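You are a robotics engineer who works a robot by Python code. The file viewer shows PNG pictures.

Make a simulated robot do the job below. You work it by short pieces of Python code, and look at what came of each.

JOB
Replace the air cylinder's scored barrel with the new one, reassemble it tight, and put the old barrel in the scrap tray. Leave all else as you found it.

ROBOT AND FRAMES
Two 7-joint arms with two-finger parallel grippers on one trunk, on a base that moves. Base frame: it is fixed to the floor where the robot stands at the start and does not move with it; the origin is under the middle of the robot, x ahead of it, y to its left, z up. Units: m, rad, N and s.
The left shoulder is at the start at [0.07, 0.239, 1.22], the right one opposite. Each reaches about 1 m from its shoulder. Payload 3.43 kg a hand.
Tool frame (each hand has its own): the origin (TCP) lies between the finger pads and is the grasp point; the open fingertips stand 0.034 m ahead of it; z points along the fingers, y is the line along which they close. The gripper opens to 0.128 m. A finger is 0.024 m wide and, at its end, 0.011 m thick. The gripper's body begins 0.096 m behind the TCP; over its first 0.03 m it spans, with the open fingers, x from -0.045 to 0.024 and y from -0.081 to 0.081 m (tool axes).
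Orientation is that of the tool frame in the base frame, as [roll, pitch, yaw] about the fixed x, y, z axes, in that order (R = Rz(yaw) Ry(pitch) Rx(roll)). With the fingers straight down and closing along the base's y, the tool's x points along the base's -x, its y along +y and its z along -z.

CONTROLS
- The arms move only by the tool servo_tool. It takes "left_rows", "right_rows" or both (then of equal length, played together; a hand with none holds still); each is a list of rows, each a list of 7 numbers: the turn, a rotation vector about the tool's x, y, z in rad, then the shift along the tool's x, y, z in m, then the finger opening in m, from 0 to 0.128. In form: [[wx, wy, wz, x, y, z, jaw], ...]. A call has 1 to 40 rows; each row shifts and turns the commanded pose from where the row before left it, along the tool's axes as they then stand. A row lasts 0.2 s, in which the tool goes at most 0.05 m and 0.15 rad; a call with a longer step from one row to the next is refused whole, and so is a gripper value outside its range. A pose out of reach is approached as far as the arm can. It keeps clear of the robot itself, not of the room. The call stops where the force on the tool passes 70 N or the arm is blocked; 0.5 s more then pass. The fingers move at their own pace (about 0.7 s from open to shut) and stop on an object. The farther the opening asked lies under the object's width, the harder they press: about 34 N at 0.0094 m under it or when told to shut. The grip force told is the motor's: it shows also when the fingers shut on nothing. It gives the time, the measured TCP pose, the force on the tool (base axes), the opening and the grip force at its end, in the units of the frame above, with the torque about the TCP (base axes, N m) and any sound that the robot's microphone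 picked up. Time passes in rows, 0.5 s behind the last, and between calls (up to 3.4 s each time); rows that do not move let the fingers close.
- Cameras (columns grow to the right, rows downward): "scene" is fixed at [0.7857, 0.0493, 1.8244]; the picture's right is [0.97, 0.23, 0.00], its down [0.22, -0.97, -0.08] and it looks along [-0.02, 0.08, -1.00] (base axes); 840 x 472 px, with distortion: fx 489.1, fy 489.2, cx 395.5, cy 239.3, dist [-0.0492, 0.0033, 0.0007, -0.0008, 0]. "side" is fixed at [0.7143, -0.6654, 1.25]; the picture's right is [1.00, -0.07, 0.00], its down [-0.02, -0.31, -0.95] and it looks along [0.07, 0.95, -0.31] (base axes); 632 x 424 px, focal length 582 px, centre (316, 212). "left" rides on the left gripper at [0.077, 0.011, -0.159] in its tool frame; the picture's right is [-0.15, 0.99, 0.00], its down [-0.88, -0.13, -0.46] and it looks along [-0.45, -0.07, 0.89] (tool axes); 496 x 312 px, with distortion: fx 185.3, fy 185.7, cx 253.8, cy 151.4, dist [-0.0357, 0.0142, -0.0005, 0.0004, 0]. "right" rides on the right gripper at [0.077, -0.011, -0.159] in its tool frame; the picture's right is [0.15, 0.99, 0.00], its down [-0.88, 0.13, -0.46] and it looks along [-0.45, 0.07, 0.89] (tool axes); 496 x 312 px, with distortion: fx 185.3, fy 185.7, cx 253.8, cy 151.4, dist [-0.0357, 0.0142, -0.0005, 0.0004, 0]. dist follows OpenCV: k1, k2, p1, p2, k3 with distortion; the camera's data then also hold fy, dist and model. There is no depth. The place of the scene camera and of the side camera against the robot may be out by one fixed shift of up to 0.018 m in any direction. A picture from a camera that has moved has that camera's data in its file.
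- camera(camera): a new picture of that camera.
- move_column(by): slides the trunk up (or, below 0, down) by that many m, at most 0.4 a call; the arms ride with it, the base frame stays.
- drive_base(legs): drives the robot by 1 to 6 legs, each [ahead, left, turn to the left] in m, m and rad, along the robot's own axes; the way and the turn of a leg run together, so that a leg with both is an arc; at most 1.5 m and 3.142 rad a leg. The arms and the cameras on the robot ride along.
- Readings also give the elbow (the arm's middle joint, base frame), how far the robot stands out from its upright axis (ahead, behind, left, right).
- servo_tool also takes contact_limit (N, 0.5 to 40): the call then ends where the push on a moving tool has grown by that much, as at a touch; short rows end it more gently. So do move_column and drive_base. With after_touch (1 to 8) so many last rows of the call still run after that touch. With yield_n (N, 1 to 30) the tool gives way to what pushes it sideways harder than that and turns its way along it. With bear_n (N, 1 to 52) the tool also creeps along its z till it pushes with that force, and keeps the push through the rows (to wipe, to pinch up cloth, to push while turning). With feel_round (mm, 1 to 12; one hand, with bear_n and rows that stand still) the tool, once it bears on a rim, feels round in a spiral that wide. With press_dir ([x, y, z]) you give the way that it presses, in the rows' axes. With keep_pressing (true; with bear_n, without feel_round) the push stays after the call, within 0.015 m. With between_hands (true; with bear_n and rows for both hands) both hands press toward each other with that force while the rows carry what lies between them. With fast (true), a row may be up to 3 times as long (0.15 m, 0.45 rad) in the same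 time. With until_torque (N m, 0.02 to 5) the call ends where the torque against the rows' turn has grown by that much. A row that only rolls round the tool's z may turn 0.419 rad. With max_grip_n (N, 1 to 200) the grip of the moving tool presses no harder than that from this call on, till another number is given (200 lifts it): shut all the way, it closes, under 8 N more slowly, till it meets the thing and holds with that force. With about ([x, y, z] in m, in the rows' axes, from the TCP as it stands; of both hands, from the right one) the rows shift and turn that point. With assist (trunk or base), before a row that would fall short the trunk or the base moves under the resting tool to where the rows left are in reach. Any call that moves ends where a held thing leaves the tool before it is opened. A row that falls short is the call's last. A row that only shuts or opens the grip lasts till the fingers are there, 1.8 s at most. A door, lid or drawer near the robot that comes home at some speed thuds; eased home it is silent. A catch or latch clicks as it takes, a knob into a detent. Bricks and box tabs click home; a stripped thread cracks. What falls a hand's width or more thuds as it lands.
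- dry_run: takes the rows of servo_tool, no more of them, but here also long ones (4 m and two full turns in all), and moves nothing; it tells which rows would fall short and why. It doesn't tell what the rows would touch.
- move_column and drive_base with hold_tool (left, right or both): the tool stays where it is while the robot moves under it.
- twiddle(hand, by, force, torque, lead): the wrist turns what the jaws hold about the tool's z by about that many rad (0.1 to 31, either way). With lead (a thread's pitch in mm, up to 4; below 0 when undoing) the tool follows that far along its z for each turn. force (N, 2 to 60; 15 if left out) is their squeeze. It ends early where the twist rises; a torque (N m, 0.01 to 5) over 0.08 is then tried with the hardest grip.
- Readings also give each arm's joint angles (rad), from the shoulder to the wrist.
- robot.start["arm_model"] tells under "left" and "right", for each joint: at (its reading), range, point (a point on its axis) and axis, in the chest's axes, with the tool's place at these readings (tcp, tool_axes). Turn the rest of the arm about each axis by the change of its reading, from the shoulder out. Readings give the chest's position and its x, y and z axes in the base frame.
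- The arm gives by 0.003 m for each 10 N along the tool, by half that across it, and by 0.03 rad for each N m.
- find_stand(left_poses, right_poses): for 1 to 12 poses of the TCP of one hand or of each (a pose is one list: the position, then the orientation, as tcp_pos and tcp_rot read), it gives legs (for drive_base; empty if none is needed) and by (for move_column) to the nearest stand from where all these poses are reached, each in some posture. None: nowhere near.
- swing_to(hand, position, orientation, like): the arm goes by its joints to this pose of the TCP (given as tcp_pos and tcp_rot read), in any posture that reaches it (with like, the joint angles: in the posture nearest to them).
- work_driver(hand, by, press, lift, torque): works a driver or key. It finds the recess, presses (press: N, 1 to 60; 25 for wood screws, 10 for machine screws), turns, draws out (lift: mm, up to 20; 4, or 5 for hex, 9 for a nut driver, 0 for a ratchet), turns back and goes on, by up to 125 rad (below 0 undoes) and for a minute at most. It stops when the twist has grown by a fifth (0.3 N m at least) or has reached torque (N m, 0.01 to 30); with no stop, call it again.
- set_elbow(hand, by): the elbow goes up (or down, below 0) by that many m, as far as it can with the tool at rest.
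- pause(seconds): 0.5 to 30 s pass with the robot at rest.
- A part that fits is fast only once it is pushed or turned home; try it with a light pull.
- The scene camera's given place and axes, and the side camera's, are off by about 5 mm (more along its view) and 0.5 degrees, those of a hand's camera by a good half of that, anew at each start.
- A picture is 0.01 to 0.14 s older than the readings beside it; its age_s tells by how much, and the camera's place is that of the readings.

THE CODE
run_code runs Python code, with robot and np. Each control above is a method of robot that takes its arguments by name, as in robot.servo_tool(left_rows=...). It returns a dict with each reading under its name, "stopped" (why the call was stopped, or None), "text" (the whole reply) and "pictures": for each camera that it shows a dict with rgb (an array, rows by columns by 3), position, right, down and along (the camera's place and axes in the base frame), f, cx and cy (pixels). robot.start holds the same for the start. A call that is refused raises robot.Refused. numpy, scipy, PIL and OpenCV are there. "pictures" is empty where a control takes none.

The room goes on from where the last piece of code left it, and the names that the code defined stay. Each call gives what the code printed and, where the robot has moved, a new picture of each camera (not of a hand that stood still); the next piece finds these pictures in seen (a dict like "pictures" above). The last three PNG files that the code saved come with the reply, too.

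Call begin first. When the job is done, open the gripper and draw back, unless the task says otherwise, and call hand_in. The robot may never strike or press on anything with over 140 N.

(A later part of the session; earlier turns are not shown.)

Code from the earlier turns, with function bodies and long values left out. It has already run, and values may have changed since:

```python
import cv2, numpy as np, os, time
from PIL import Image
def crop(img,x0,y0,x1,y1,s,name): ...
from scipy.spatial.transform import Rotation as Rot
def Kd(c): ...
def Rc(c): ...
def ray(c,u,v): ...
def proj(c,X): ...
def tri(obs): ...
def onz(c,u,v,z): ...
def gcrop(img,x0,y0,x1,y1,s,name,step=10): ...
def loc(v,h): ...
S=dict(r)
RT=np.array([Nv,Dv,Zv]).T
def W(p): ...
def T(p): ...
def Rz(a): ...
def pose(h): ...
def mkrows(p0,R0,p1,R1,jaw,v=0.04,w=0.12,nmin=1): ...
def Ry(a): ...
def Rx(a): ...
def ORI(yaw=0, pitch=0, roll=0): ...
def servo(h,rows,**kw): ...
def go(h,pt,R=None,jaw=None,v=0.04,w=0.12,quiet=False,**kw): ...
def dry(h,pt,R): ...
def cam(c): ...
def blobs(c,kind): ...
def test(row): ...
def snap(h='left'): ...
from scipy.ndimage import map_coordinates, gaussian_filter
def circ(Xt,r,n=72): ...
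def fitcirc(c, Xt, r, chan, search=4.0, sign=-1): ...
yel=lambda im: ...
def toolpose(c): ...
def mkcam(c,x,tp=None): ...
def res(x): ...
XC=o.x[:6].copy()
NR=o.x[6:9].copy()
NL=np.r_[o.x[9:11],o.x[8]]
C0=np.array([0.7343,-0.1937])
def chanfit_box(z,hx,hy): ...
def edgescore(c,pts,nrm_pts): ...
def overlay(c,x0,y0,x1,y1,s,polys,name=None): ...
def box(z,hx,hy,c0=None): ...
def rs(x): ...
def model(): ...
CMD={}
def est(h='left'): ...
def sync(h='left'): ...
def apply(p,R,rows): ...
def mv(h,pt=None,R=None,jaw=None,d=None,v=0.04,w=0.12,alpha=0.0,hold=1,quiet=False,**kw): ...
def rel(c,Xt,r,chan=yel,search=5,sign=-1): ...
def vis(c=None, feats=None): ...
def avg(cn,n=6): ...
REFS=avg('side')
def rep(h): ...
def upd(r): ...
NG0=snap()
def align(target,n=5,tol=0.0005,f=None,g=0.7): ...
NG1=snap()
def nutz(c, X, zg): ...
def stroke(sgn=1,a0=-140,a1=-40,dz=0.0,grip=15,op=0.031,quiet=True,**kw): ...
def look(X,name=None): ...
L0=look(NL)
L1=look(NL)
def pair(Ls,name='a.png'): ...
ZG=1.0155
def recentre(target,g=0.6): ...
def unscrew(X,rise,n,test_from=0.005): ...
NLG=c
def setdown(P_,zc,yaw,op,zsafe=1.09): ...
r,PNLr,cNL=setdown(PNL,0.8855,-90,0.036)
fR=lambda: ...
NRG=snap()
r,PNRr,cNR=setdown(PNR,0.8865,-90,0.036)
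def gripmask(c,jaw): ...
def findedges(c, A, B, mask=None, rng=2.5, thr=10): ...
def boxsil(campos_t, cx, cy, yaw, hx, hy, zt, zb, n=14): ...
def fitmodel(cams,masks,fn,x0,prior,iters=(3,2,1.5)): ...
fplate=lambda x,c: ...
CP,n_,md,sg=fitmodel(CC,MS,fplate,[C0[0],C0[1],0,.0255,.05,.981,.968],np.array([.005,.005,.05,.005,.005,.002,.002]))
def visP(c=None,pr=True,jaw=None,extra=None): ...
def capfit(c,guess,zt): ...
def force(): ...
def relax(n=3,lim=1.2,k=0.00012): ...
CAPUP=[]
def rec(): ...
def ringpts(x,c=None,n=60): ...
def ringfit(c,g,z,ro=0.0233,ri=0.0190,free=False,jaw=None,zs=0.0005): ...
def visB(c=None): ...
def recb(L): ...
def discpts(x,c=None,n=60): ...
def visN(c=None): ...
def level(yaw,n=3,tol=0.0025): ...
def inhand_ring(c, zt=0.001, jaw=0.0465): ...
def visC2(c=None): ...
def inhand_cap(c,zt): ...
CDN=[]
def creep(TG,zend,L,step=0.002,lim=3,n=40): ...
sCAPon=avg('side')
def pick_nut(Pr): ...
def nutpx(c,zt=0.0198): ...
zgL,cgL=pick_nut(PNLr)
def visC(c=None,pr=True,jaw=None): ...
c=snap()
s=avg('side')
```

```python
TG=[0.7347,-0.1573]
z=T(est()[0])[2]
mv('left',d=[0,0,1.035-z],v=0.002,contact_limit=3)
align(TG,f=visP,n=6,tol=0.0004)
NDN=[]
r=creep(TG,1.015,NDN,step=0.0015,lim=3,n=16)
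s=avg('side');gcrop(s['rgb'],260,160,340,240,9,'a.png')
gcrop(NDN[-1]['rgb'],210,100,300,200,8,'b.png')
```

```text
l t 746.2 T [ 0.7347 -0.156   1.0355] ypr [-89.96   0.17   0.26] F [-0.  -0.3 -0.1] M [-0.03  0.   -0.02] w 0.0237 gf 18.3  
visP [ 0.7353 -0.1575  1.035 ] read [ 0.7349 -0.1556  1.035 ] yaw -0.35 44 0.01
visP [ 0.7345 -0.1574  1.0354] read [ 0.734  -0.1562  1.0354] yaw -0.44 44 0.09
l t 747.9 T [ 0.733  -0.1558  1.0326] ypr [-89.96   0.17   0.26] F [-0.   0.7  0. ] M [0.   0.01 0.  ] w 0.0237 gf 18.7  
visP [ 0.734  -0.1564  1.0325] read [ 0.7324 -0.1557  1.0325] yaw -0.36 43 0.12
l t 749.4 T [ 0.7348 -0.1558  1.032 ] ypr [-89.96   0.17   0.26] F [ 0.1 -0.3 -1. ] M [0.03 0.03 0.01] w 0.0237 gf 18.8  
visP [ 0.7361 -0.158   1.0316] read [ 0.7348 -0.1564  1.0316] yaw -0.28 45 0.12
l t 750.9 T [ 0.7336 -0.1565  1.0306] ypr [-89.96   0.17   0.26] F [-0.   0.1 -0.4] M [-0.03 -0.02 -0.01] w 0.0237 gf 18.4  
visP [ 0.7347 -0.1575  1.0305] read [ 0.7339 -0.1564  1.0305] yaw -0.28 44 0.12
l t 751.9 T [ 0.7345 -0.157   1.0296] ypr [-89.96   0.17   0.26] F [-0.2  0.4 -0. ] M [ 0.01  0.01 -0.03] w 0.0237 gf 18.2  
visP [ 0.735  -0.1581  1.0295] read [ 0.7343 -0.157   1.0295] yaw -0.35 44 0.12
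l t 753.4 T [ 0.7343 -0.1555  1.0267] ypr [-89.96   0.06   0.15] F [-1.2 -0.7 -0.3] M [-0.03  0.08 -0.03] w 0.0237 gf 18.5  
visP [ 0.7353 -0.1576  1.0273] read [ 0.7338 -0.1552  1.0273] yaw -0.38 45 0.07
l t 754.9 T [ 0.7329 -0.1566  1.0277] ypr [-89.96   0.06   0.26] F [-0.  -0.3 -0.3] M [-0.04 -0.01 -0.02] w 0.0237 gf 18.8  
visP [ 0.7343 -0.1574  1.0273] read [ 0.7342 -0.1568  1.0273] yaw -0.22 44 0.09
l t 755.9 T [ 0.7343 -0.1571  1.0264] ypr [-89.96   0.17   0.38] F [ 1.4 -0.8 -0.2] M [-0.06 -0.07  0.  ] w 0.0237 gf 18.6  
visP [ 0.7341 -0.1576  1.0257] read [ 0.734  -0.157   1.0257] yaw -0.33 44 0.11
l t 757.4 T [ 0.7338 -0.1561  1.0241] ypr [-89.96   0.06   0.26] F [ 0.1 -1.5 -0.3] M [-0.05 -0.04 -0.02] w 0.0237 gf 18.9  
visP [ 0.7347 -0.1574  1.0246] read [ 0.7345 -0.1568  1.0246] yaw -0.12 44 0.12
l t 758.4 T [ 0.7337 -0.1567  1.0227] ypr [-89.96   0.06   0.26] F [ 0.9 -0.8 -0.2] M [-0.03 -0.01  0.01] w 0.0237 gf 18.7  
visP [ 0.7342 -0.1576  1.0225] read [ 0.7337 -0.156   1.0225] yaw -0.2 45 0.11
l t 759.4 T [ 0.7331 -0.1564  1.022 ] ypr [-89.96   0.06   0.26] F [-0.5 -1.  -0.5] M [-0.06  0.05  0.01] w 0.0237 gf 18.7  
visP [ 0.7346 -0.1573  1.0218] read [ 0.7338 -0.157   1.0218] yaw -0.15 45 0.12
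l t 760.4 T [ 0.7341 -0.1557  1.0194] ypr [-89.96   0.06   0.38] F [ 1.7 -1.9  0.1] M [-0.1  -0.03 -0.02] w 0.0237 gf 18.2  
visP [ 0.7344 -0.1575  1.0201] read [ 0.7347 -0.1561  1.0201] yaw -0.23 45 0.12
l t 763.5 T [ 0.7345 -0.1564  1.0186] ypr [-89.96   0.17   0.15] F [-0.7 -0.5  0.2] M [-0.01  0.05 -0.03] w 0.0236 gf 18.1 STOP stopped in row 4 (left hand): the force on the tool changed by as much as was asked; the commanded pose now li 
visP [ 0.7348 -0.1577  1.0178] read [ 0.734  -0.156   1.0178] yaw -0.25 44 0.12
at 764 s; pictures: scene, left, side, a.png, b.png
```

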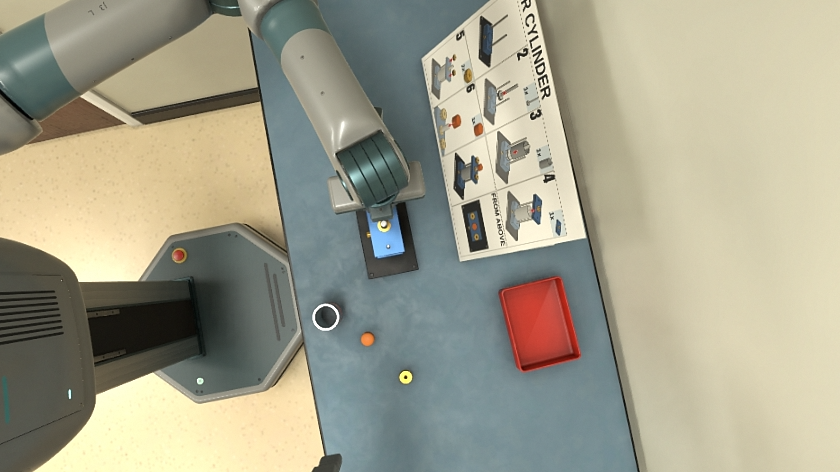

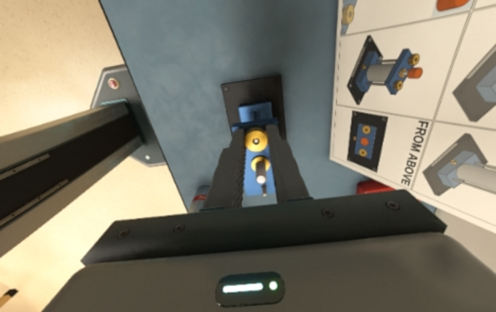

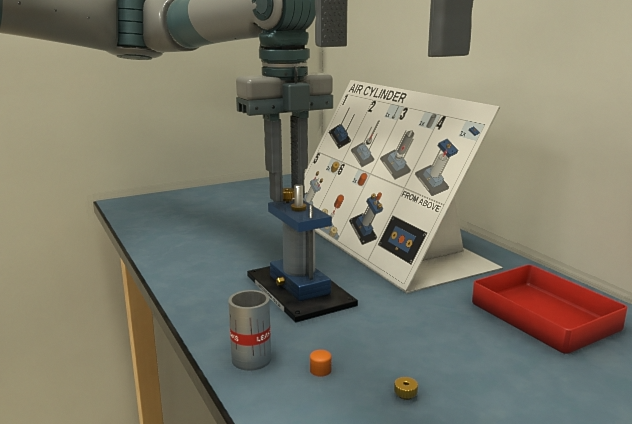

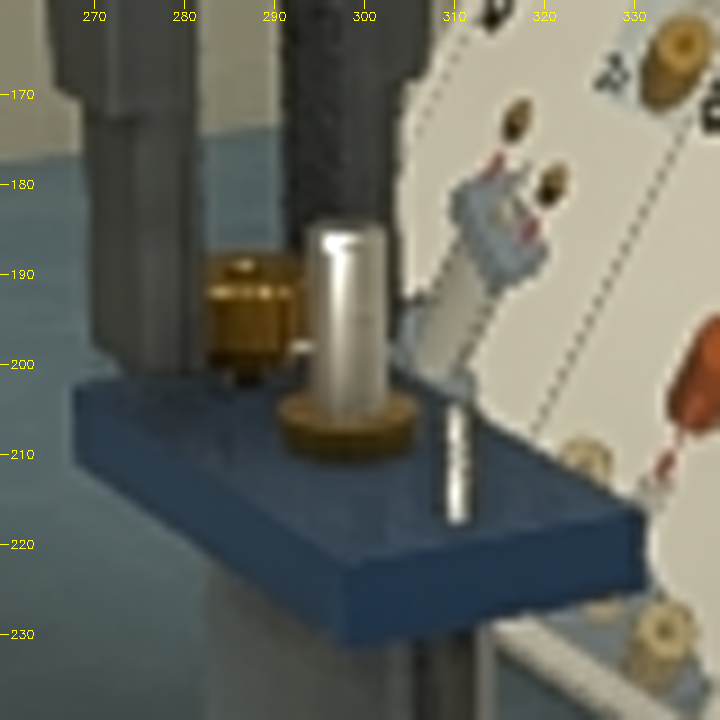

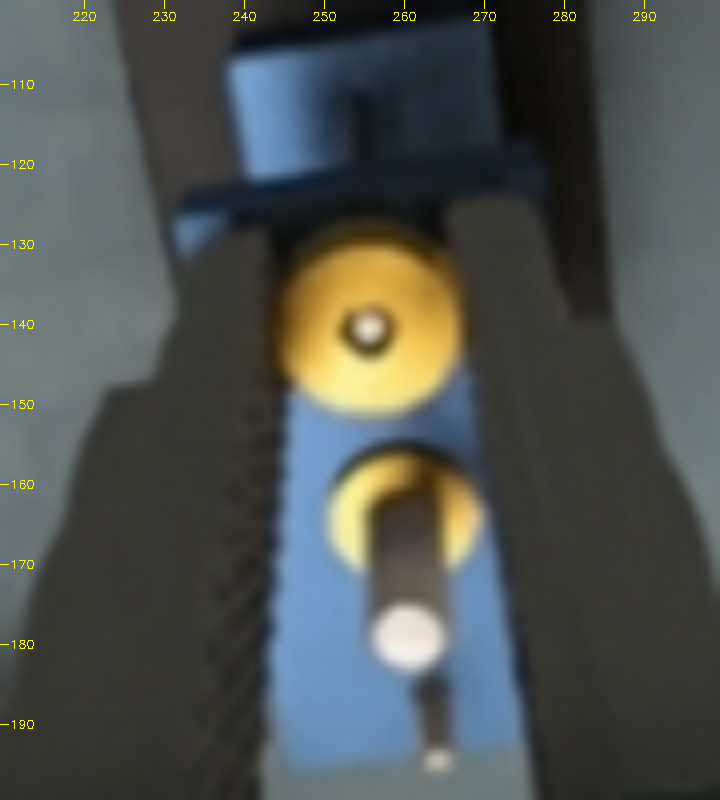

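```python
def yawnow(): 
    return Rot.from_matrix(RT.T@pose('left')[1]@np.diag([-1.,1,-1])).as_euler('ZYX',degrees=True)[0]
def press(fz=2.0,n=5):
    for i in range(n):
        mv('left',d=[0,0,-0.0005],hold=2,quiet=True)
        if force()[2]>fz: break
def pulltest():
    z0=T(est()[0])[2]; up=0
    for j in range(4):
        mv('left',d=[0,0,0.0011],hold=2,quiet=True); up+=0.0011
        fz=force()[2]
        if fz<-3: break
    z1=T(est()[0])[2]
    mv('left',d=[0,0,-up],hold=1,quiet=True,v=0.001)
    print(f'pull {up*1000:.1f} fz {fz} dz {(z1-z0)*1000:.1f}'); return fz<-3
def screw(X,rise,n,push=False,tq=0.12):
    for k in range(n):
        mv('left',jaw=0.031,hold=2,quiet=True)
        r=mv('left',R=ORI(-40),w=0.35,quiet=True,hold=0)
        if r['stopped']: rep('left'); return rise,'stop'
        e=recentre([X[0],X[1],ZG+max(rise,0)])
        mv('left',jaw=0.0,hold=3,max_grip_n=20,quiet=True)
        if push: press(1.0,3)
        dz=100/360*0.001
        r=mv('left',R=ORI(-140),d=[0,0,-dz],w=0.12,hold=2,quiet=True,until_torque=tq)
        y=yawnow(); rise-=(-40-y)/360*0.001
        F=force();M=S['left_wrist_torque'][2]
        print(f'rise {rise*1000:.2f} yaw {y:.0f} z {S["left_tcp_pos"][2]} e {np.round(e*1000,1)} F {F.round(1)} M {M} w {S["left_grip_width"]} {S["_heard"]} {r["stopped"]}')
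        if r['stopped'] or np.linalg.norm(F)>12 or abs(M)>0.15 or S['left_grip_width']<0.02: return rise,'odd'
    return rise,'more'
press(1.5)
mv('left',R=ORI(-40),w=0.15,hold=2)
press(1.5)
mv('left',R=ORI(-140),d=[0,0,-0.0003],w=0.12,hold=2,until_torque=0.15)
riseL,st=screw(NL,0.0033,3,push=True);print(st)
pulltest()
```

```text
l t 766.7 T [ 0.7347 -0.1567  1.0181] ypr [-39.77  -0.11   0.32] F [ 1.4  1.4 -0.1] M [ 0.09 -0.03 -0.03] w 0.0236 gf 18.6  
l t 770.8 T [ 0.7341 -0.1567  1.0171] ypr [-140.21   -0.06    0.21] F [0.4 0.3 2. ] M [-0.06 -0.04  0.03] w 0.0237 gf 17.7  
rise 3.02 yaw -140 z 1.0179 e [ 0.3 -0.1  1.7] F [-0.2  1.1  3.3] M 0.01 w 0.0238 None None
rise 2.74 yaw -140 z 1.0181 e [ 0.2 -0.7  2.3] F [-1.3  1.4  0. ] M 0.0 w 0.0241 None None
rise 2.47 yaw -140 z 1.0184 e [-0.2  0.1  1.2] F [-0.5  1.5  2.5] M 0.04 w 0.0236 None None
more
pull 3.3 fz -5.78 dz 0.0
at 802 s; pictures: scene, left, side
```

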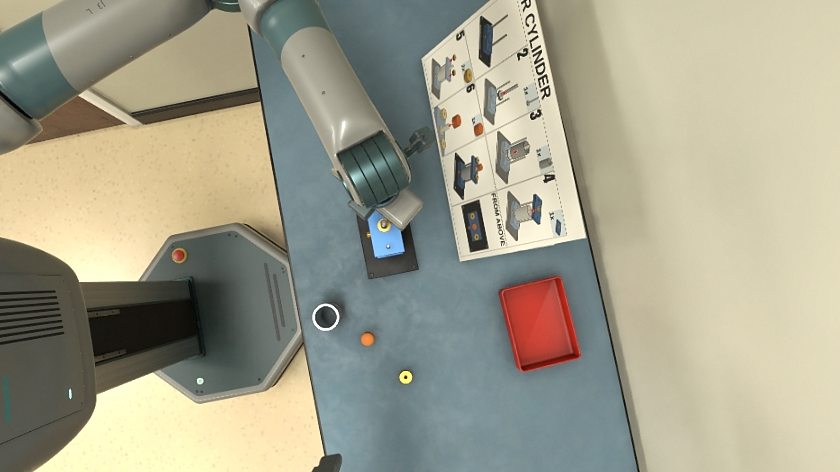

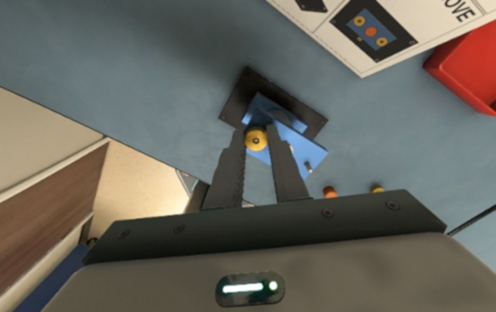

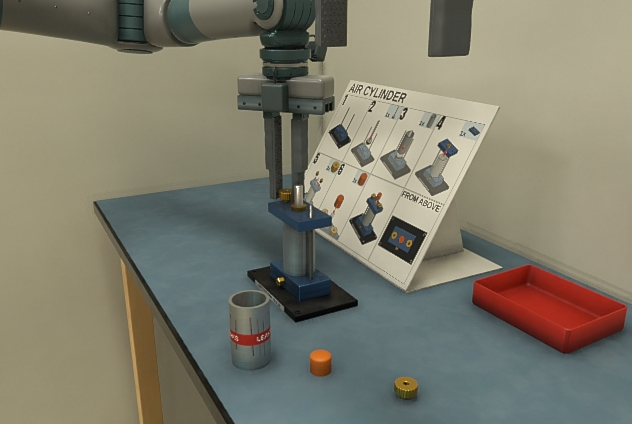

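```python
riseL,st=screw(NL,0.0027,14);print(st)
rep('left')
```

```text
rise 2.42 yaw -140 z 1.0189 e [ 1.5 -0.2  1.1] F [-6.3 -1.7  0.2] M 0.04 w 0.0235 None None
rise 2.14 yaw -140 z 1.0184 e [-1.3 -1.1  0.1] F [-2.8  4.4  0.1] M 0.02 w 0.0241 None None
rise 1.86 yaw -140 z 1.0175 e [-0.7  1.2 -0.3] F [-2.3  4.1 -0.1] M 0.01 w 0.0237 None None
rise 1.59 yaw -140 z 1.0156 e [-1.2  0.2 -1.3] F [ 3.   2.7 -0.1] M 0.02 w 0.0238 None None
rise 1.31 yaw -140 z 1.0163 e [0.1 0.5 0.5] F [-1.8  1.5  0.6] M 0.05 w 0.024 None None
rise 1.03 yaw -140 z 1.0174 e [ 0.  -0.2 -0.5] F [-0.3  1.6  0.1] M 0.05 w 0.0238 None None
rise 0.75 yaw -140 z 1.0179 e [ 0.4 -0.4 -0.6] F [-1.5 -0.4  0.4] M 0.03 w 0.0238 None None
rise 0.47 yaw -141 z 1.0158 e [ 2.8  0.8 -0.3] F [-4.4 -0.7  0.4] M 0.02 w 0.0243 None None
rise 0.19 yaw -141 z 1.0156 e [-0.1 -0.5 -1.3] F [-7.  -0.5 -0.6] M 0.06 w 0.0238 None None
rise -0.09 yaw -141 z 1.0164 e [-2.3 -0.3 -0.7] F [-3.8 -0.6 -0.6] M 0.06 w 0.0237 None None
rise -0.37 yaw -141 z 1.0158 e [ 0.2  1.9 -0.1] F [ 2.  -0.1  0.4] M 0.02 w 0.0241 None None
rise -0.65 yaw -141 z 1.0159 e [ 0.6  0.2 -0.1] F [-3.8 -2.2  0. ] M 0.05 w 0.0237 None None
rise -0.83 yaw -104 z 1.0157 e [ 0.9 -1.1  0. ] F [-1.3 -0.1  0. ] M -0.08 w 0.0237 None stopped in row 11 (left hand): the torque grew by the amount asked; the commanded pose is now the measured one
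odd
l t 911.7 T [ 0.7344 -0.1583  1.0157] ypr [-104.      0.17   -0.15] F [-1.3 -0.1  0. ] M [-0.01 -0.1  -0.08] w 0.0237 gf 20.2 STOP stopped in row 11 (left hand): the torque grew by the amount asked; the commanded pose is now the measured one
at 912 s; pictures: scene, left, side
```

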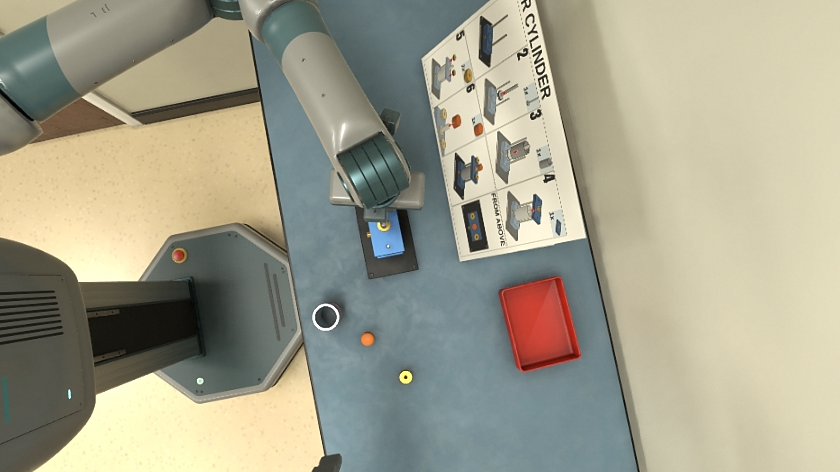

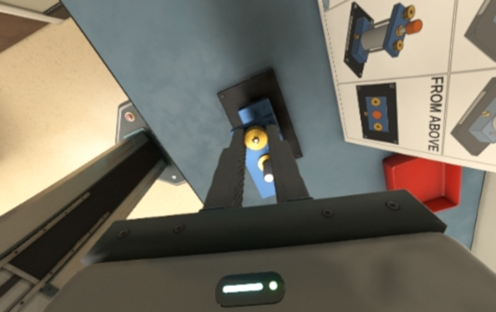

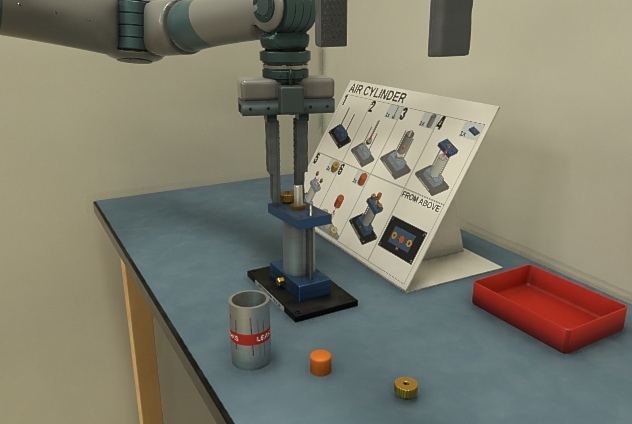

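```python
mv('left',jaw=0.033,hold=3)
mv('left',R=ORI(-90),w=0.3)
mv('left',d=[0,0,0.06],v=0.012,alpha=0.6)
s=avg('side');Image.fromarray(np.hstack([cv2.resize(k['rgb'][175:240,262:337],None,fx=8,fy=8,interpolation=cv2.INTER_CUBIC) for k in (REFS,s)])).save('a.png')
zgR,cgR=pick_nut(PNRr)
mv('left',[PNRr[0],PNRr[1],1.075],v=0.025,alpha=0.5,quiet=True)
mv('left',[NR[0],NR[1],1.075],v=0.025,alpha=0.5,quiet=True)
mv('left',[NR[0],NR[1],1.040],v=0.006,alpha=0.5,contact_limit=3)
level(-90,2)
c=snap();vis(c,[NL]);visC(c);visP(c);print(nutpx(c))
gcrop(c['rgb'],210,50,300,170,8,'b.png')
```

```text
l t 912.9 T [ 0.7346 -0.1588  1.0159] ypr [-103.88    0.17   -0.21] F [-0.4  0.1 -0.1] M [ 0.    0.01 -0.02] w 0.0325 gf 0.0  
l t 913.5 T [ 0.7348 -0.1574  1.0154] ypr [-89.9   -0.29  -0.26] F [ 1.  -0.8  0.2] M [ 0.   -0.02 -0.02] w 0.0325 gf 0.0  
l t 915.1 T [ 0.7347 -0.1583  1.0771] ypr [-89.96  -0.23  -0.26] F [-0.2 -0.1  0.2] M [-0.01  0.04  0.02] w 0.0325 gf 0.0  
level [ 0.16 -0.14  0.18]
level [ 0.17 -0.15  0.22]
vis tcp [ 0.7223 -0.4746  0.9209] read [ 0.7232 -0.4752  0.9209] errs [[-0.87, 0.6]]
vis tcp [ 0.7208 -0.4739  0.9197] read [ 0.7205 -0.4761  0.9197] errs [[0.33, 2.13]]
vis tcp [ 0.7201 -0.4737  0.9192] read [ 0.72   -0.4745  0.9192] errs [[0.19, 0.75]]
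l t 925.9 T [ 0.7207 -0.4753  0.8869] ypr [-90.3   -0.29   0.02] F [ 0.1  0.5 -0.1] M [-0.01 -0.02  0.02] w 0.0355 gf 0.0  
vis tcp [ 0.7206 -0.4742  0.8868] read [ 0.7208 -0.4755  0.8868] errs [[-0.21, 1.24]]
l t 927.6 T [ 0.7213 -0.4745  0.8877] ypr [-90.3   -0.17  -0.15] F [-0.2 -0.1  0.1] M [ 0.01 -0.02 -0.01] w 0.0238 gf 18.8  
l t 928.8 T [ 0.7192 -0.4743  0.9021] ypr [-90.3   -0.17  -0.15] F [-0.1 -0.5 -0.7] M [-0.03  0.03  0.02] w 0.0238 gf 18.6  
grip z 0.8867968762111296 nut px (array([255.86, 141.15]), np.float64(-0.0), array([ 0.18, -0.98]))
l t 935.2 T [ 0.7334 -0.2303  1.0393] ypr [-90.3   -0.17  -0.15] F [-0.3 -0.3 -0.1] M [-0.01  0.01  0.01] w 0.0238 gf 18.5  
level [-0.15  0.17 -0.36]
level [-0.23  0.09  0.12]
vis tcp [ 0.7344 -0.2301  1.0397] read [ 0.7347 -0.23    1.0397] errs [[-0.31, -0.09]]
visC [ 0.7346 -0.2303  1.0397] read [ 0.7347 -0.23    1.0397] yaw -0.07 z 0.981 55 0.1
visP [ 0.7348 -0.2303  1.0397] read [ 0.7347 -0.23    1.0397] yaw 0.09 64 0.15
(array([255.86, 141.26]), np.float64(-0.09), array([ 0.16, -1.1 ]))
at 937 s; pictures: scene, left, side, a.png, b.png
```

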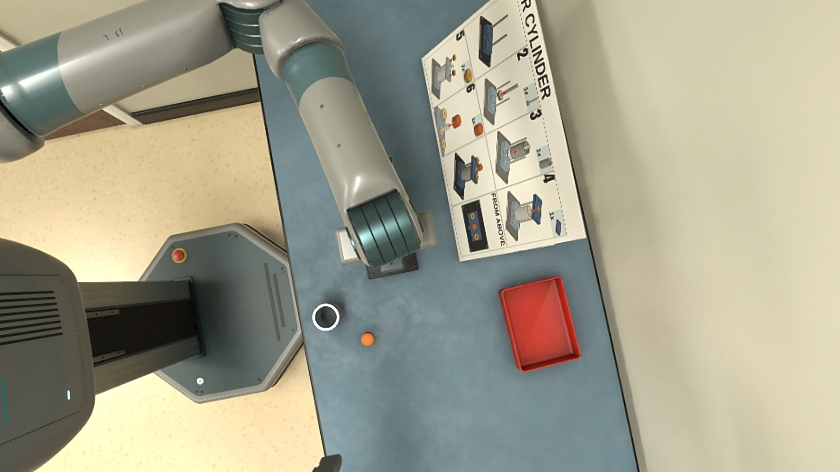

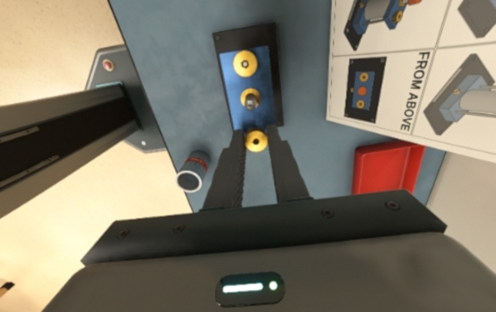

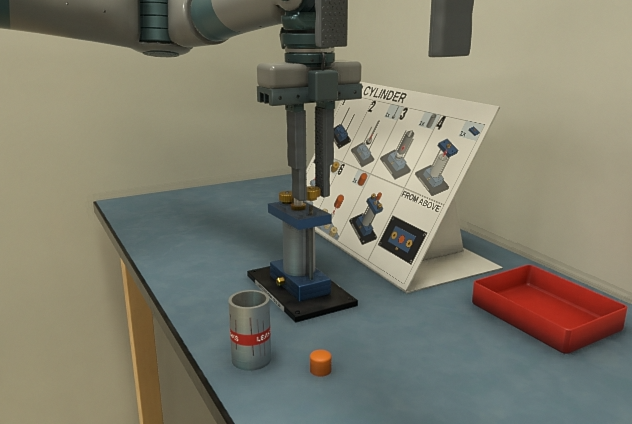

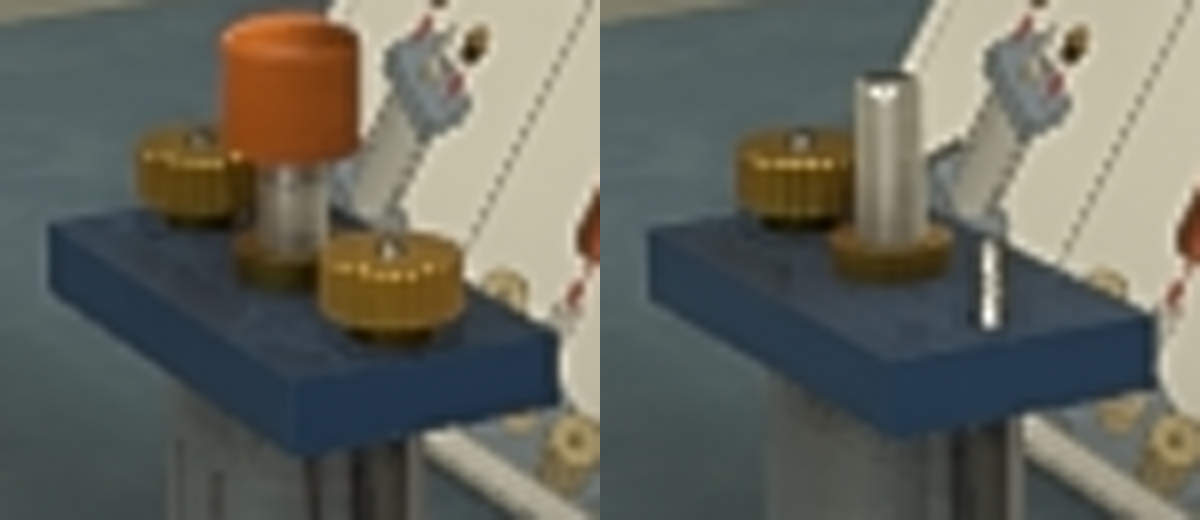

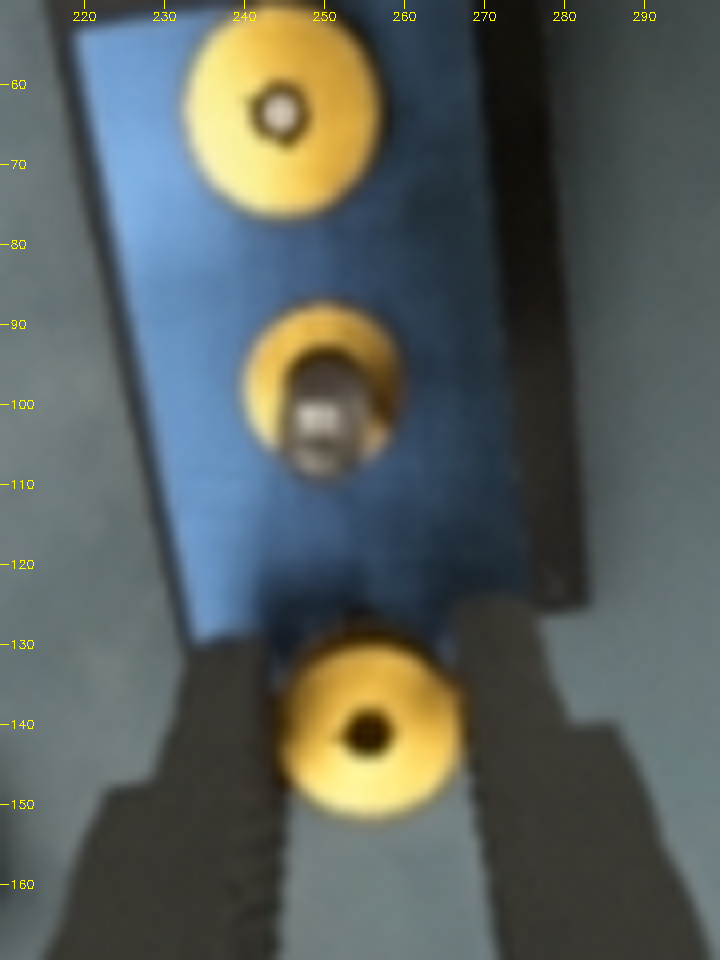

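```python
TGR=[0.7344+0.0003-0.0002,-0.2306-0.0005+0.0009]
z=T(est()[0])[2]
mv('left',d=[0,0,1.035-z],v=0.002,contact_limit=3)
align(TGR,f=visP,n=6,tol=0.0004)
NDN2=[]
r=creep(TGR,1.017,NDN2,step=0.0015,lim=3,n=16)
s=avg('side');gcrop(s['rgb'],260,160,340,240,9,'a.png')
gcrop(NDN2[-1]['rgb'],210,50,300,170,8,'b.png')
```

```text
l t 937.6 T [ 0.7341 -0.2301  1.0353] ypr [-89.9   -0.29   0.26] F [ 0.1  0.4 -0.3] M [-0.04  0.01  0.03] w 0.0238 gf 18.5  
visP [ 0.7354 -0.2297  1.036 ] read [ 0.7349 -0.2305  1.036 ] yaw 0.02 54 0.18
visP [ 0.7338 -0.2303  1.0361] read [ 0.7337 -0.2313  1.0361] yaw 0.06 67 0.16
visP [ 0.7342 -0.2298  1.0346] read [ 0.7336 -0.2305  1.0346] yaw 0.05 65 0.12
visP [ 0.7343 -0.2308  1.0346] read [ 0.734  -0.2306  1.0346] yaw -0.04 58 0.17
visP [ 0.7343 -0.2309  1.0346] read [ 0.734  -0.2306  1.0346] yaw 0.01 62 0.17
visP [ 0.7351 -0.2293  1.0344] read [ 0.7346 -0.2304  1.0344] yaw 0.12 55 0.12
visP [ 0.7349 -0.2309  1.034 ] read [ 0.7348 -0.2313  1.034 ] yaw -0.01 66 0.15
l t 942.8 T [ 0.734  -0.2309  1.034 ] ypr [-89.9   -0.29   0.26] F [-0.   0.2 -0.4] M [ 0.02 -0.02  0.01] w 0.0238 gf 19.0  
visP [ 0.7348 -0.2304  1.0331] read [ 0.7349 -0.2313  1.0331] yaw 0.07 63 0.16
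l t 943.8 T [ 0.7335 -0.2305  1.0327] ypr [-89.9   -0.29   0.26] F [-0.3  0.1 -0.3] M [ 0.01 -0.   -0.01] w 0.0238 gf 18.4  
visP [ 0.7341 -0.2301  1.032 ] read [ 0.7337 -0.2302  1.032 ] yaw -0.01 65 0.13
l t 944.8 T [ 0.7337 -0.2292  1.0307] ypr [-89.9   -0.29   0.32] F [ 0.3  0.3 -0.5] M [0.   0.   0.01] w 0.0238 gf 18.4  
visP [ 0.7339 -0.2305  1.0304] read [ 0.7335 -0.2302  1.0304] yaw -0.0 67 0.12
l t 946.3 T [ 0.7337 -0.2303  1.0295] ypr [-89.9   -0.29   0.26] F [ 0.  -0.1 -0.6] M [-0.02 -0.    0.03] w 0.0238 gf 18.5  
visP [ 0.7341 -0.2297  1.0296] read [ 0.7333 -0.2298  1.0296] yaw -0.09 59 0.14
l t 948.1 T [ 0.7348 -0.2307  1.0283] ypr [-89.9   -0.17   0.26] F [-0.2  0.1 -0.8] M [ 0.03  0.03 -0.02] w 0.0238 gf 18.4  
visP [ 0.7342 -0.2308  1.0283] read [ 0.7354 -0.2306  1.0283] yaw -0.02 49 0.13
l t 949.7 T [ 0.7351 -0.2299  1.0252] ypr [-89.9   -0.29   0.26] F [-0.1  0.2 -0.4] M [-0.   -0.03 -0.02] w 0.0238 gf 18.6  
visP [ 0.7343 -0.2304  1.0264] read [ 0.7342 -0.2313  1.0264] yaw 0.02 47 0.13
l t 950.6 T [ 0.735  -0.2299  1.0252] ypr [-89.9   -0.29   0.26] F [-0.1 -0.2 -0.3] M [ 0.03 -0.03  0.  ] w 0.0238 gf 18.3  
visP [ 0.7341 -0.2306  1.0264] read [ 0.7341 -0.2313  1.0264] yaw 0.04 49 0.12
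l t 951.6 T [ 0.7329 -0.2309  1.023 ] ypr [-89.9   -0.29   0.26] F [ 0.3 -0.4 -0.4] M [ 0.01 -0.03  0.02] w 0.0238 gf 18.7  
visP [ 0.734 -0.23   1.024] read [ 0.7334 -0.2302  1.024 ] yaw 0.03 49 0.12
l t 952.6 T [ 0.7353 -0.2294  1.0235] ypr [-89.9   -0.17   0.26] F [ 0.6  0.7 -0.4] M [-0.01 -0.03 -0.02] w 0.0238 gf 18.7  
visP [ 0.7343 -0.2304  1.0229] read [ 0.735  -0.231   1.0229] yaw 0.06 47 0.14
l t 953.6 T [ 0.7348 -0.2309  1.0214] ypr [-89.9   -0.29   0.26] F [ 0.5 -0.1 -0.8] M [-0.01 -0.01 -0.04] w 0.0238 gf 18.6  
visP [ 0.7345 -0.2302  1.0211] read [ 0.735  -0.2309  1.0211] yaw -0.05 47 0.14
l t 954.6 T [ 0.7348 -0.2293  1.0202] ypr [-89.9   -0.29   0.26] F [-0.4 -0.3 -0.3] M [ 0.01 -0.01  0.  ] w 0.0238 gf 18.3  
visP [ 0.735  -0.23    1.0196] read [ 0.7352 -0.2302  1.0196] yaw -0.01 47 0.12
l t 955.6 T [ 0.7354 -0.2297  1.0183] ypr [-89.9   -0.17   0.15] F [-1.   0.1 -0.7] M [ 0.01  0.06 -0.02] w 0.0238 gf 18.9 STOP stopped in row 2 (left hand): the force on the tool changed by as much as was asked; the commanded pose now li 
visP [ 0.7349 -0.2297  1.018 ] read [ 0.7339 -0.2308  1.018 ] yaw 0.04 48 0.14
at 956 s; pictures: scene, left, side, a.png, b.png
```

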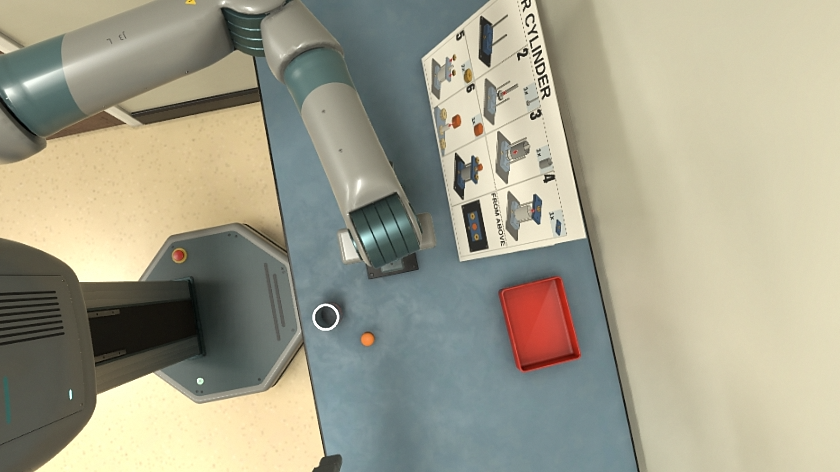

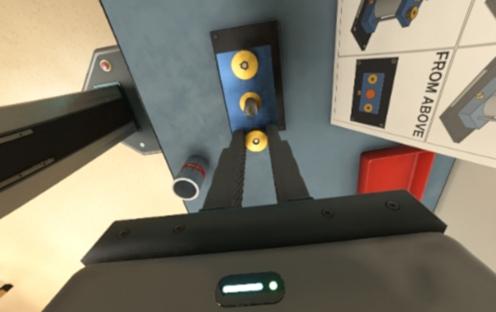

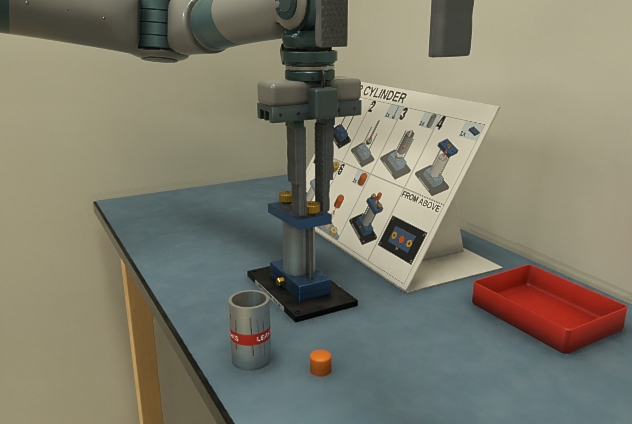

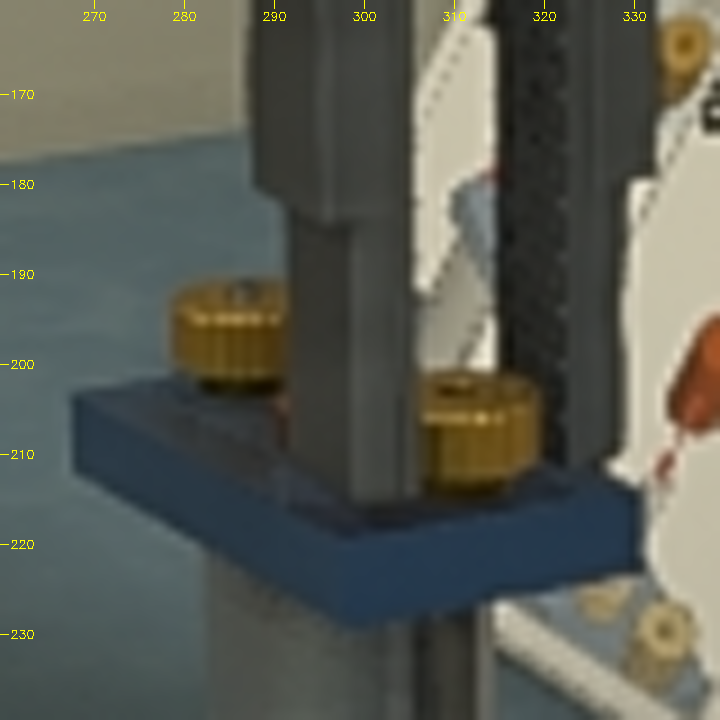

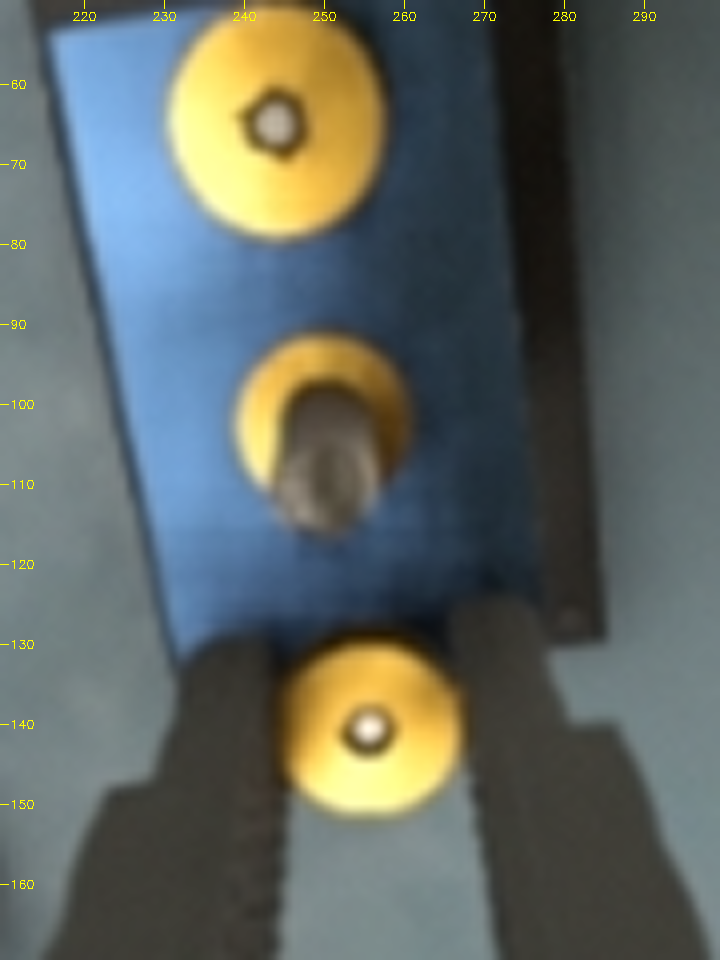

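```python
def shift(ref,img,x0,y0,x1,y1):
    A=ref['rgb'].astype(float);B=img['rgb'].astype(float)
    f=lambda I:(I[...,2]-I[...,0])/(I.sum(2)+30)
    A=gaussian_filter(f(A),0.7);B=gaussian_filter(f(B),0.7)
    yy,xx=np.mgrid[y0:y1,x0:x1].astype(float); a=A[y0:y1,x0:x1].ravel(); best=None
    for dy in np.arange(-4,4.01,.05):
        b=map_coordinates(B,[yy.ravel()+dy,xx.ravel()],order=1); cc=np.corrcoef(a,b)[0,1]
        if best is None or cc>best[0]: best=(cc,dy)
    return round(-best[1]*1.45,2),round(best[0],3)
def capends(s=None):
    s=avg('side',5) if s is None else s
    print('cap rise mm: right end',shift(REFS,s,318,222,329,232),shift(REFS,s,290,224,304,235),'left end',shift(REFS,s,269,207,277,219))
    return s
capends(sCAPon);capends(s)
mv('left',jaw=0.034,hold=3)
mv('left',d=[0,0,0.05],v=0.012,alpha=0.6)
def goto_nut(X,zg=1.0158):
    mv('left',[X[0],X[1],1.068],ORI(-90),jaw=0.034,alpha=0.5,quiet=True,v=0.02)
    mv('left',[X[0],X[1],1.036],v=0.008,alpha=0.5,quiet=True)
    f=lambda: vis(feats=[X])
    align(X,f=f,n=2,tol=0.0008)
    z=T(est()[0])[2]
    mv('left',d=[0,0,zg-z],v=0.003,contact_limit=3)
    align(X,f=f,n=2,tol=0.0008)
goto_nut(NL)
capends()
riseL=-0.00083
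for k in range(4):
    riseL,st=unscrew(NL,max(riseL,0),1,test_from=1); riseL=0
    mv('left',jaw=0.031,hold=2,quiet=True); mv('left',R=ORI(-90),w=0.35,quiet=True)
    s=capends()
Image.fromarray(np.hstack([cv2.resize(k['rgb'][175:240,262:337],None,fx=8,fy=8,interpolation=cv2.INTER_CUBIC) for k in (REFS,s)])).save('a.png')
```

```text
cap rise mm: right end (np.float64(0.0), np.float64(1.0)) (np.float64(0.0), np.float64(0.998)) left end (np.float64(0.29), np.float64(0.997))
cap rise mm: right end (np.float64(2.68), np.float64(0.97)) (np.float64(2.9), np.float64(0.994)) left end (np.float64(-0.72), np.float64(0.995))
l t 956.8 T [ 0.7338 -0.2297  1.0196] ypr [-89.85  -0.11   0.03] F [-0.1 -0.3  0. ] M [ 0.01 -0.04 -0.01] w 0.0337 gf 0.1  
l t 958.3 T [ 0.7356 -0.23    1.0692] ypr [-89.85  -0.11   0.03] F [-0.7  1.   0.4] M [ 0.04  0.01 -0.02] w 0.0337 gf 0.1  
vis tcp [ 0.7338 -0.1562  1.0375] read [ 0.7343 -0.1556  1.0375] errs [[-0.56, -0.59]]
l t 963.0 T [ 0.7342 -0.1561  1.0155] ypr [-90.25   0.4    0.21] F [-0.5  0.2  0. ] M [-0.01  0.01  0.  ] w 0.0337 gf 0.1  
vis tcp [ 0.7346 -0.1563  1.0166] read [ 0.7347 -0.1574  1.0166] errs [[-0.13, 1.06]]
cap rise mm: right end (np.float64(2.61), np.float64(0.973)) (np.float64(2.97), np.float64(0.994)) left end (np.float64(-0.72), np.float64(0.995))
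rise 0.28 e [-0.1 -0.1  0.9] F [-2.6  2.1 -0. ] M -0.04 w 0.0236 None
cap rise mm: right end (np.float64(2.39), np.float64(0.977)) (np.float64(2.76), np.float64(0.993)) left end (np.float64(-0.22), np.float64(0.998))
rise 0.28 e [-1.6 -1.3 -0. ] F [ 0.9  3.1 -0.3] M -0.04 w 0.0241 None
cap rise mm: right end (np.float64(0.51), np.float64(0.998)) (np.float64(0.51), np.float64(0.997)) left end (np.float64(0.22), np.float64(0.992))
rise 0.28 e [0.7 2.5 0.1] F [-0.9  0.2 -0.2] M -0.03 w 0.024 None
cap rise mm: right end (np.float64(-0.14), np.float64(0.999)) (np.float64(-0.07), np.float64(0.997)) left end (np.float64(0.22), np.float64(0.995))
rise 0.28 e [-1.7 -0.2 -0.2] F [ 4.8 -1.8  0.3] M -0.02 w 0.0237 None
cap rise mm: right end (np.float64(-0.22), np.float64(0.999)) (np.float64(-0.14), np.float64(0.997)) left end (np.float64(0.22), np.float64(0.992))
at 996 s; pictures: scene, left, side, a.png
```

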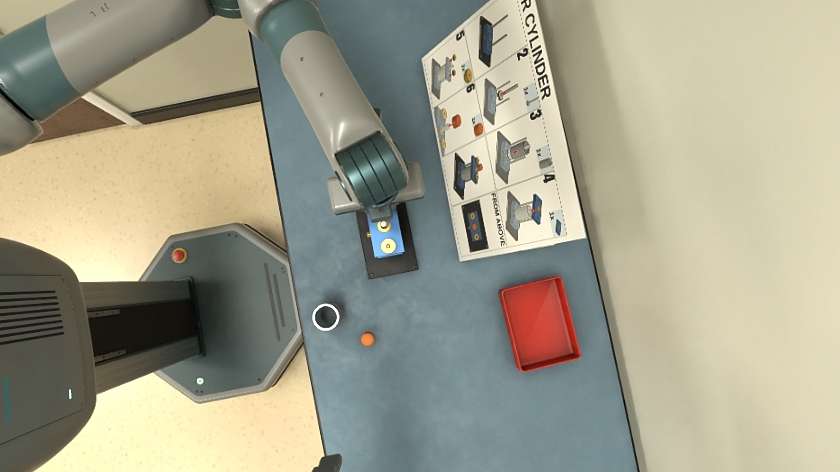

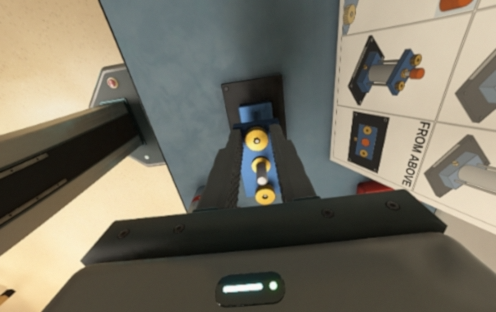

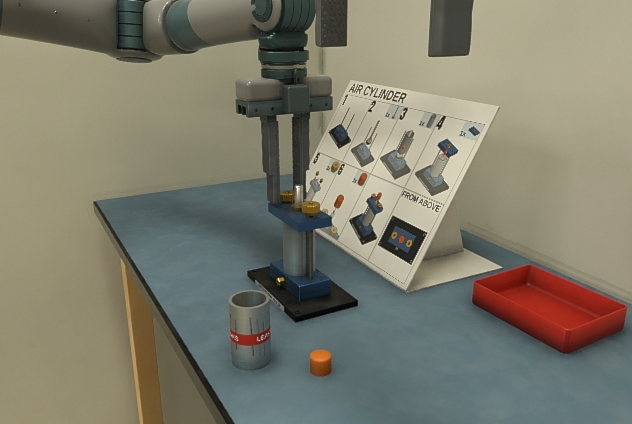

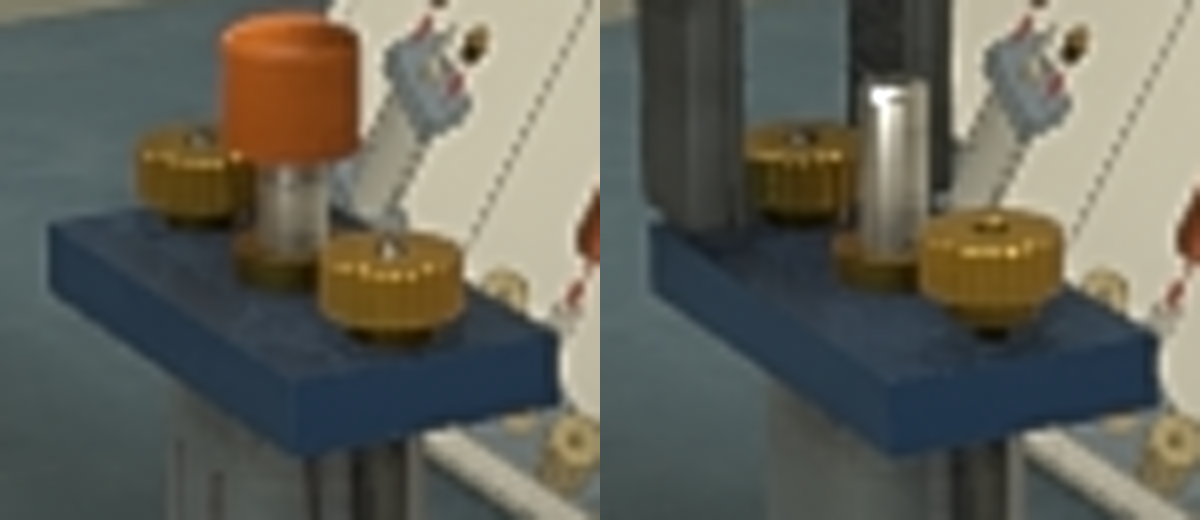

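```python
def regrip(X,yaw,z=None,grip=20):
    mv('left',jaw=0.031,hold=2,quiet=True)
    mv('left',R=ORI(yaw),w=0.35,quiet=True,hold=1)
    for i in range(2): e=recentre([X[0],X[1],ZG+0.0005 if z is None else z])
    mv('left',jaw=0.0,hold=4,max_grip_n=grip,quiet=True)
    relax(lim=1.5)
regrip(NL,-40)
mv('left',R=ORI(-130),w=0.12,hold=2,until_torque=0.12);capends()
regrip(NL,-55)
YAW=-55
for k in range(6):
    YAW-=15
    r=mv('left',R=ORI(YAW),w=0.12,hold=2,until_torque=0.12)
    s=capends()
    if r['stopped'] or shift(REFS,s,290,224,304,235)[0]>0.12: break
```

```text
l t 1003.5 T [ 0.7334 -0.1567  1.0163] ypr [-129.78   -0.      0.09] F [-1.2  1.4 -0.2] M [ 0.01 -0.01  0.02] w 0.0236 gf 19.9  
cap rise mm: right end (np.float64(-0.22), np.float64(0.999)) (np.float64(-0.07), np.float64(0.997)) left end (np.float64(0.29), np.float64(0.994))
l t 1009.5 T [ 0.7353 -0.1565  1.0173] ypr [-69.91   0.17   0.03] F [2.7 0.4 2.4] M [0.   0.01 0.03] w 0.0242 gf 18.5  
cap rise mm: right end (np.float64(-0.22), np.float64(0.999)) (np.float64(-0.14), np.float64(0.998)) left end (np.float64(0.15), np.float64(0.996))
l t 1010.6 T [ 0.7352 -0.1565  1.0172] ypr [-84.98   0.11   0.09] F [2.7 1.3 5.1] M [-0.02  0.01  0.  ] w 0.0242 gf 19.0  
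cap rise mm: right end (np.float64(-0.22), np.float64(0.999)) (np.float64(-0.14), np.float64(0.997)) left end (np.float64(0.15), np.float64(0.997))
l t 1011.9 T [ 0.7351 -0.1564  1.0172] ypr [-100.04    0.      0.09] F [0.2 1.7 3. ] M [-0.   -0.05  0.05] w 0.0242 gf 18.4  
cap rise mm: right end (np.float64(-0.22), np.float64(1.0)) (np.float64(-0.14), np.float64(0.997)) left end (np.float64(0.07), np.float64(0.998))
l t 1013.0 T [ 0.735  -0.1564  1.0171] ypr [-114.83    0.      0.03] F [2.7 1.  2.2] M [ 0.01 -0.02  0.02] w 0.0242 gf 18.0  
cap rise mm: right end (np.float64(-0.22), np.float64(1.0)) (np.float64(-0.14), np.float64(0.997)) left end (np.float64(-0.07), np.float64(0.995))
l t 1014.1 T [ 0.7349 -0.1564  1.0171] ypr [-129.84    0.17    0.15] F [2.6 2.  2.9] M [ 0.16 -0.07  0.04] w 0.0242 gf 18.6  
cap rise mm: right end (np.float64(-0.07), np.float64(1.0)) (np.float64(0.0), np.float64(0.998)) left end (np.float64(-0.07), np.float64(0.995))
l t 1015.2 T [ 0.7348 -0.1564  1.017 ] ypr [-144.62    0.17    0.02] F [0.1 1.7 2.8] M [-0.03  0.    0.07] w 0.0242 gf 18.9  
cap rise mm: right end (np.float64(0.15), np.float64(1.0)) (np.float64(0.22), np.float64(0.997)) left end (np.float64(0.0), np.float64(0.994))
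at 1015 s; pictures: scene, left, side
```

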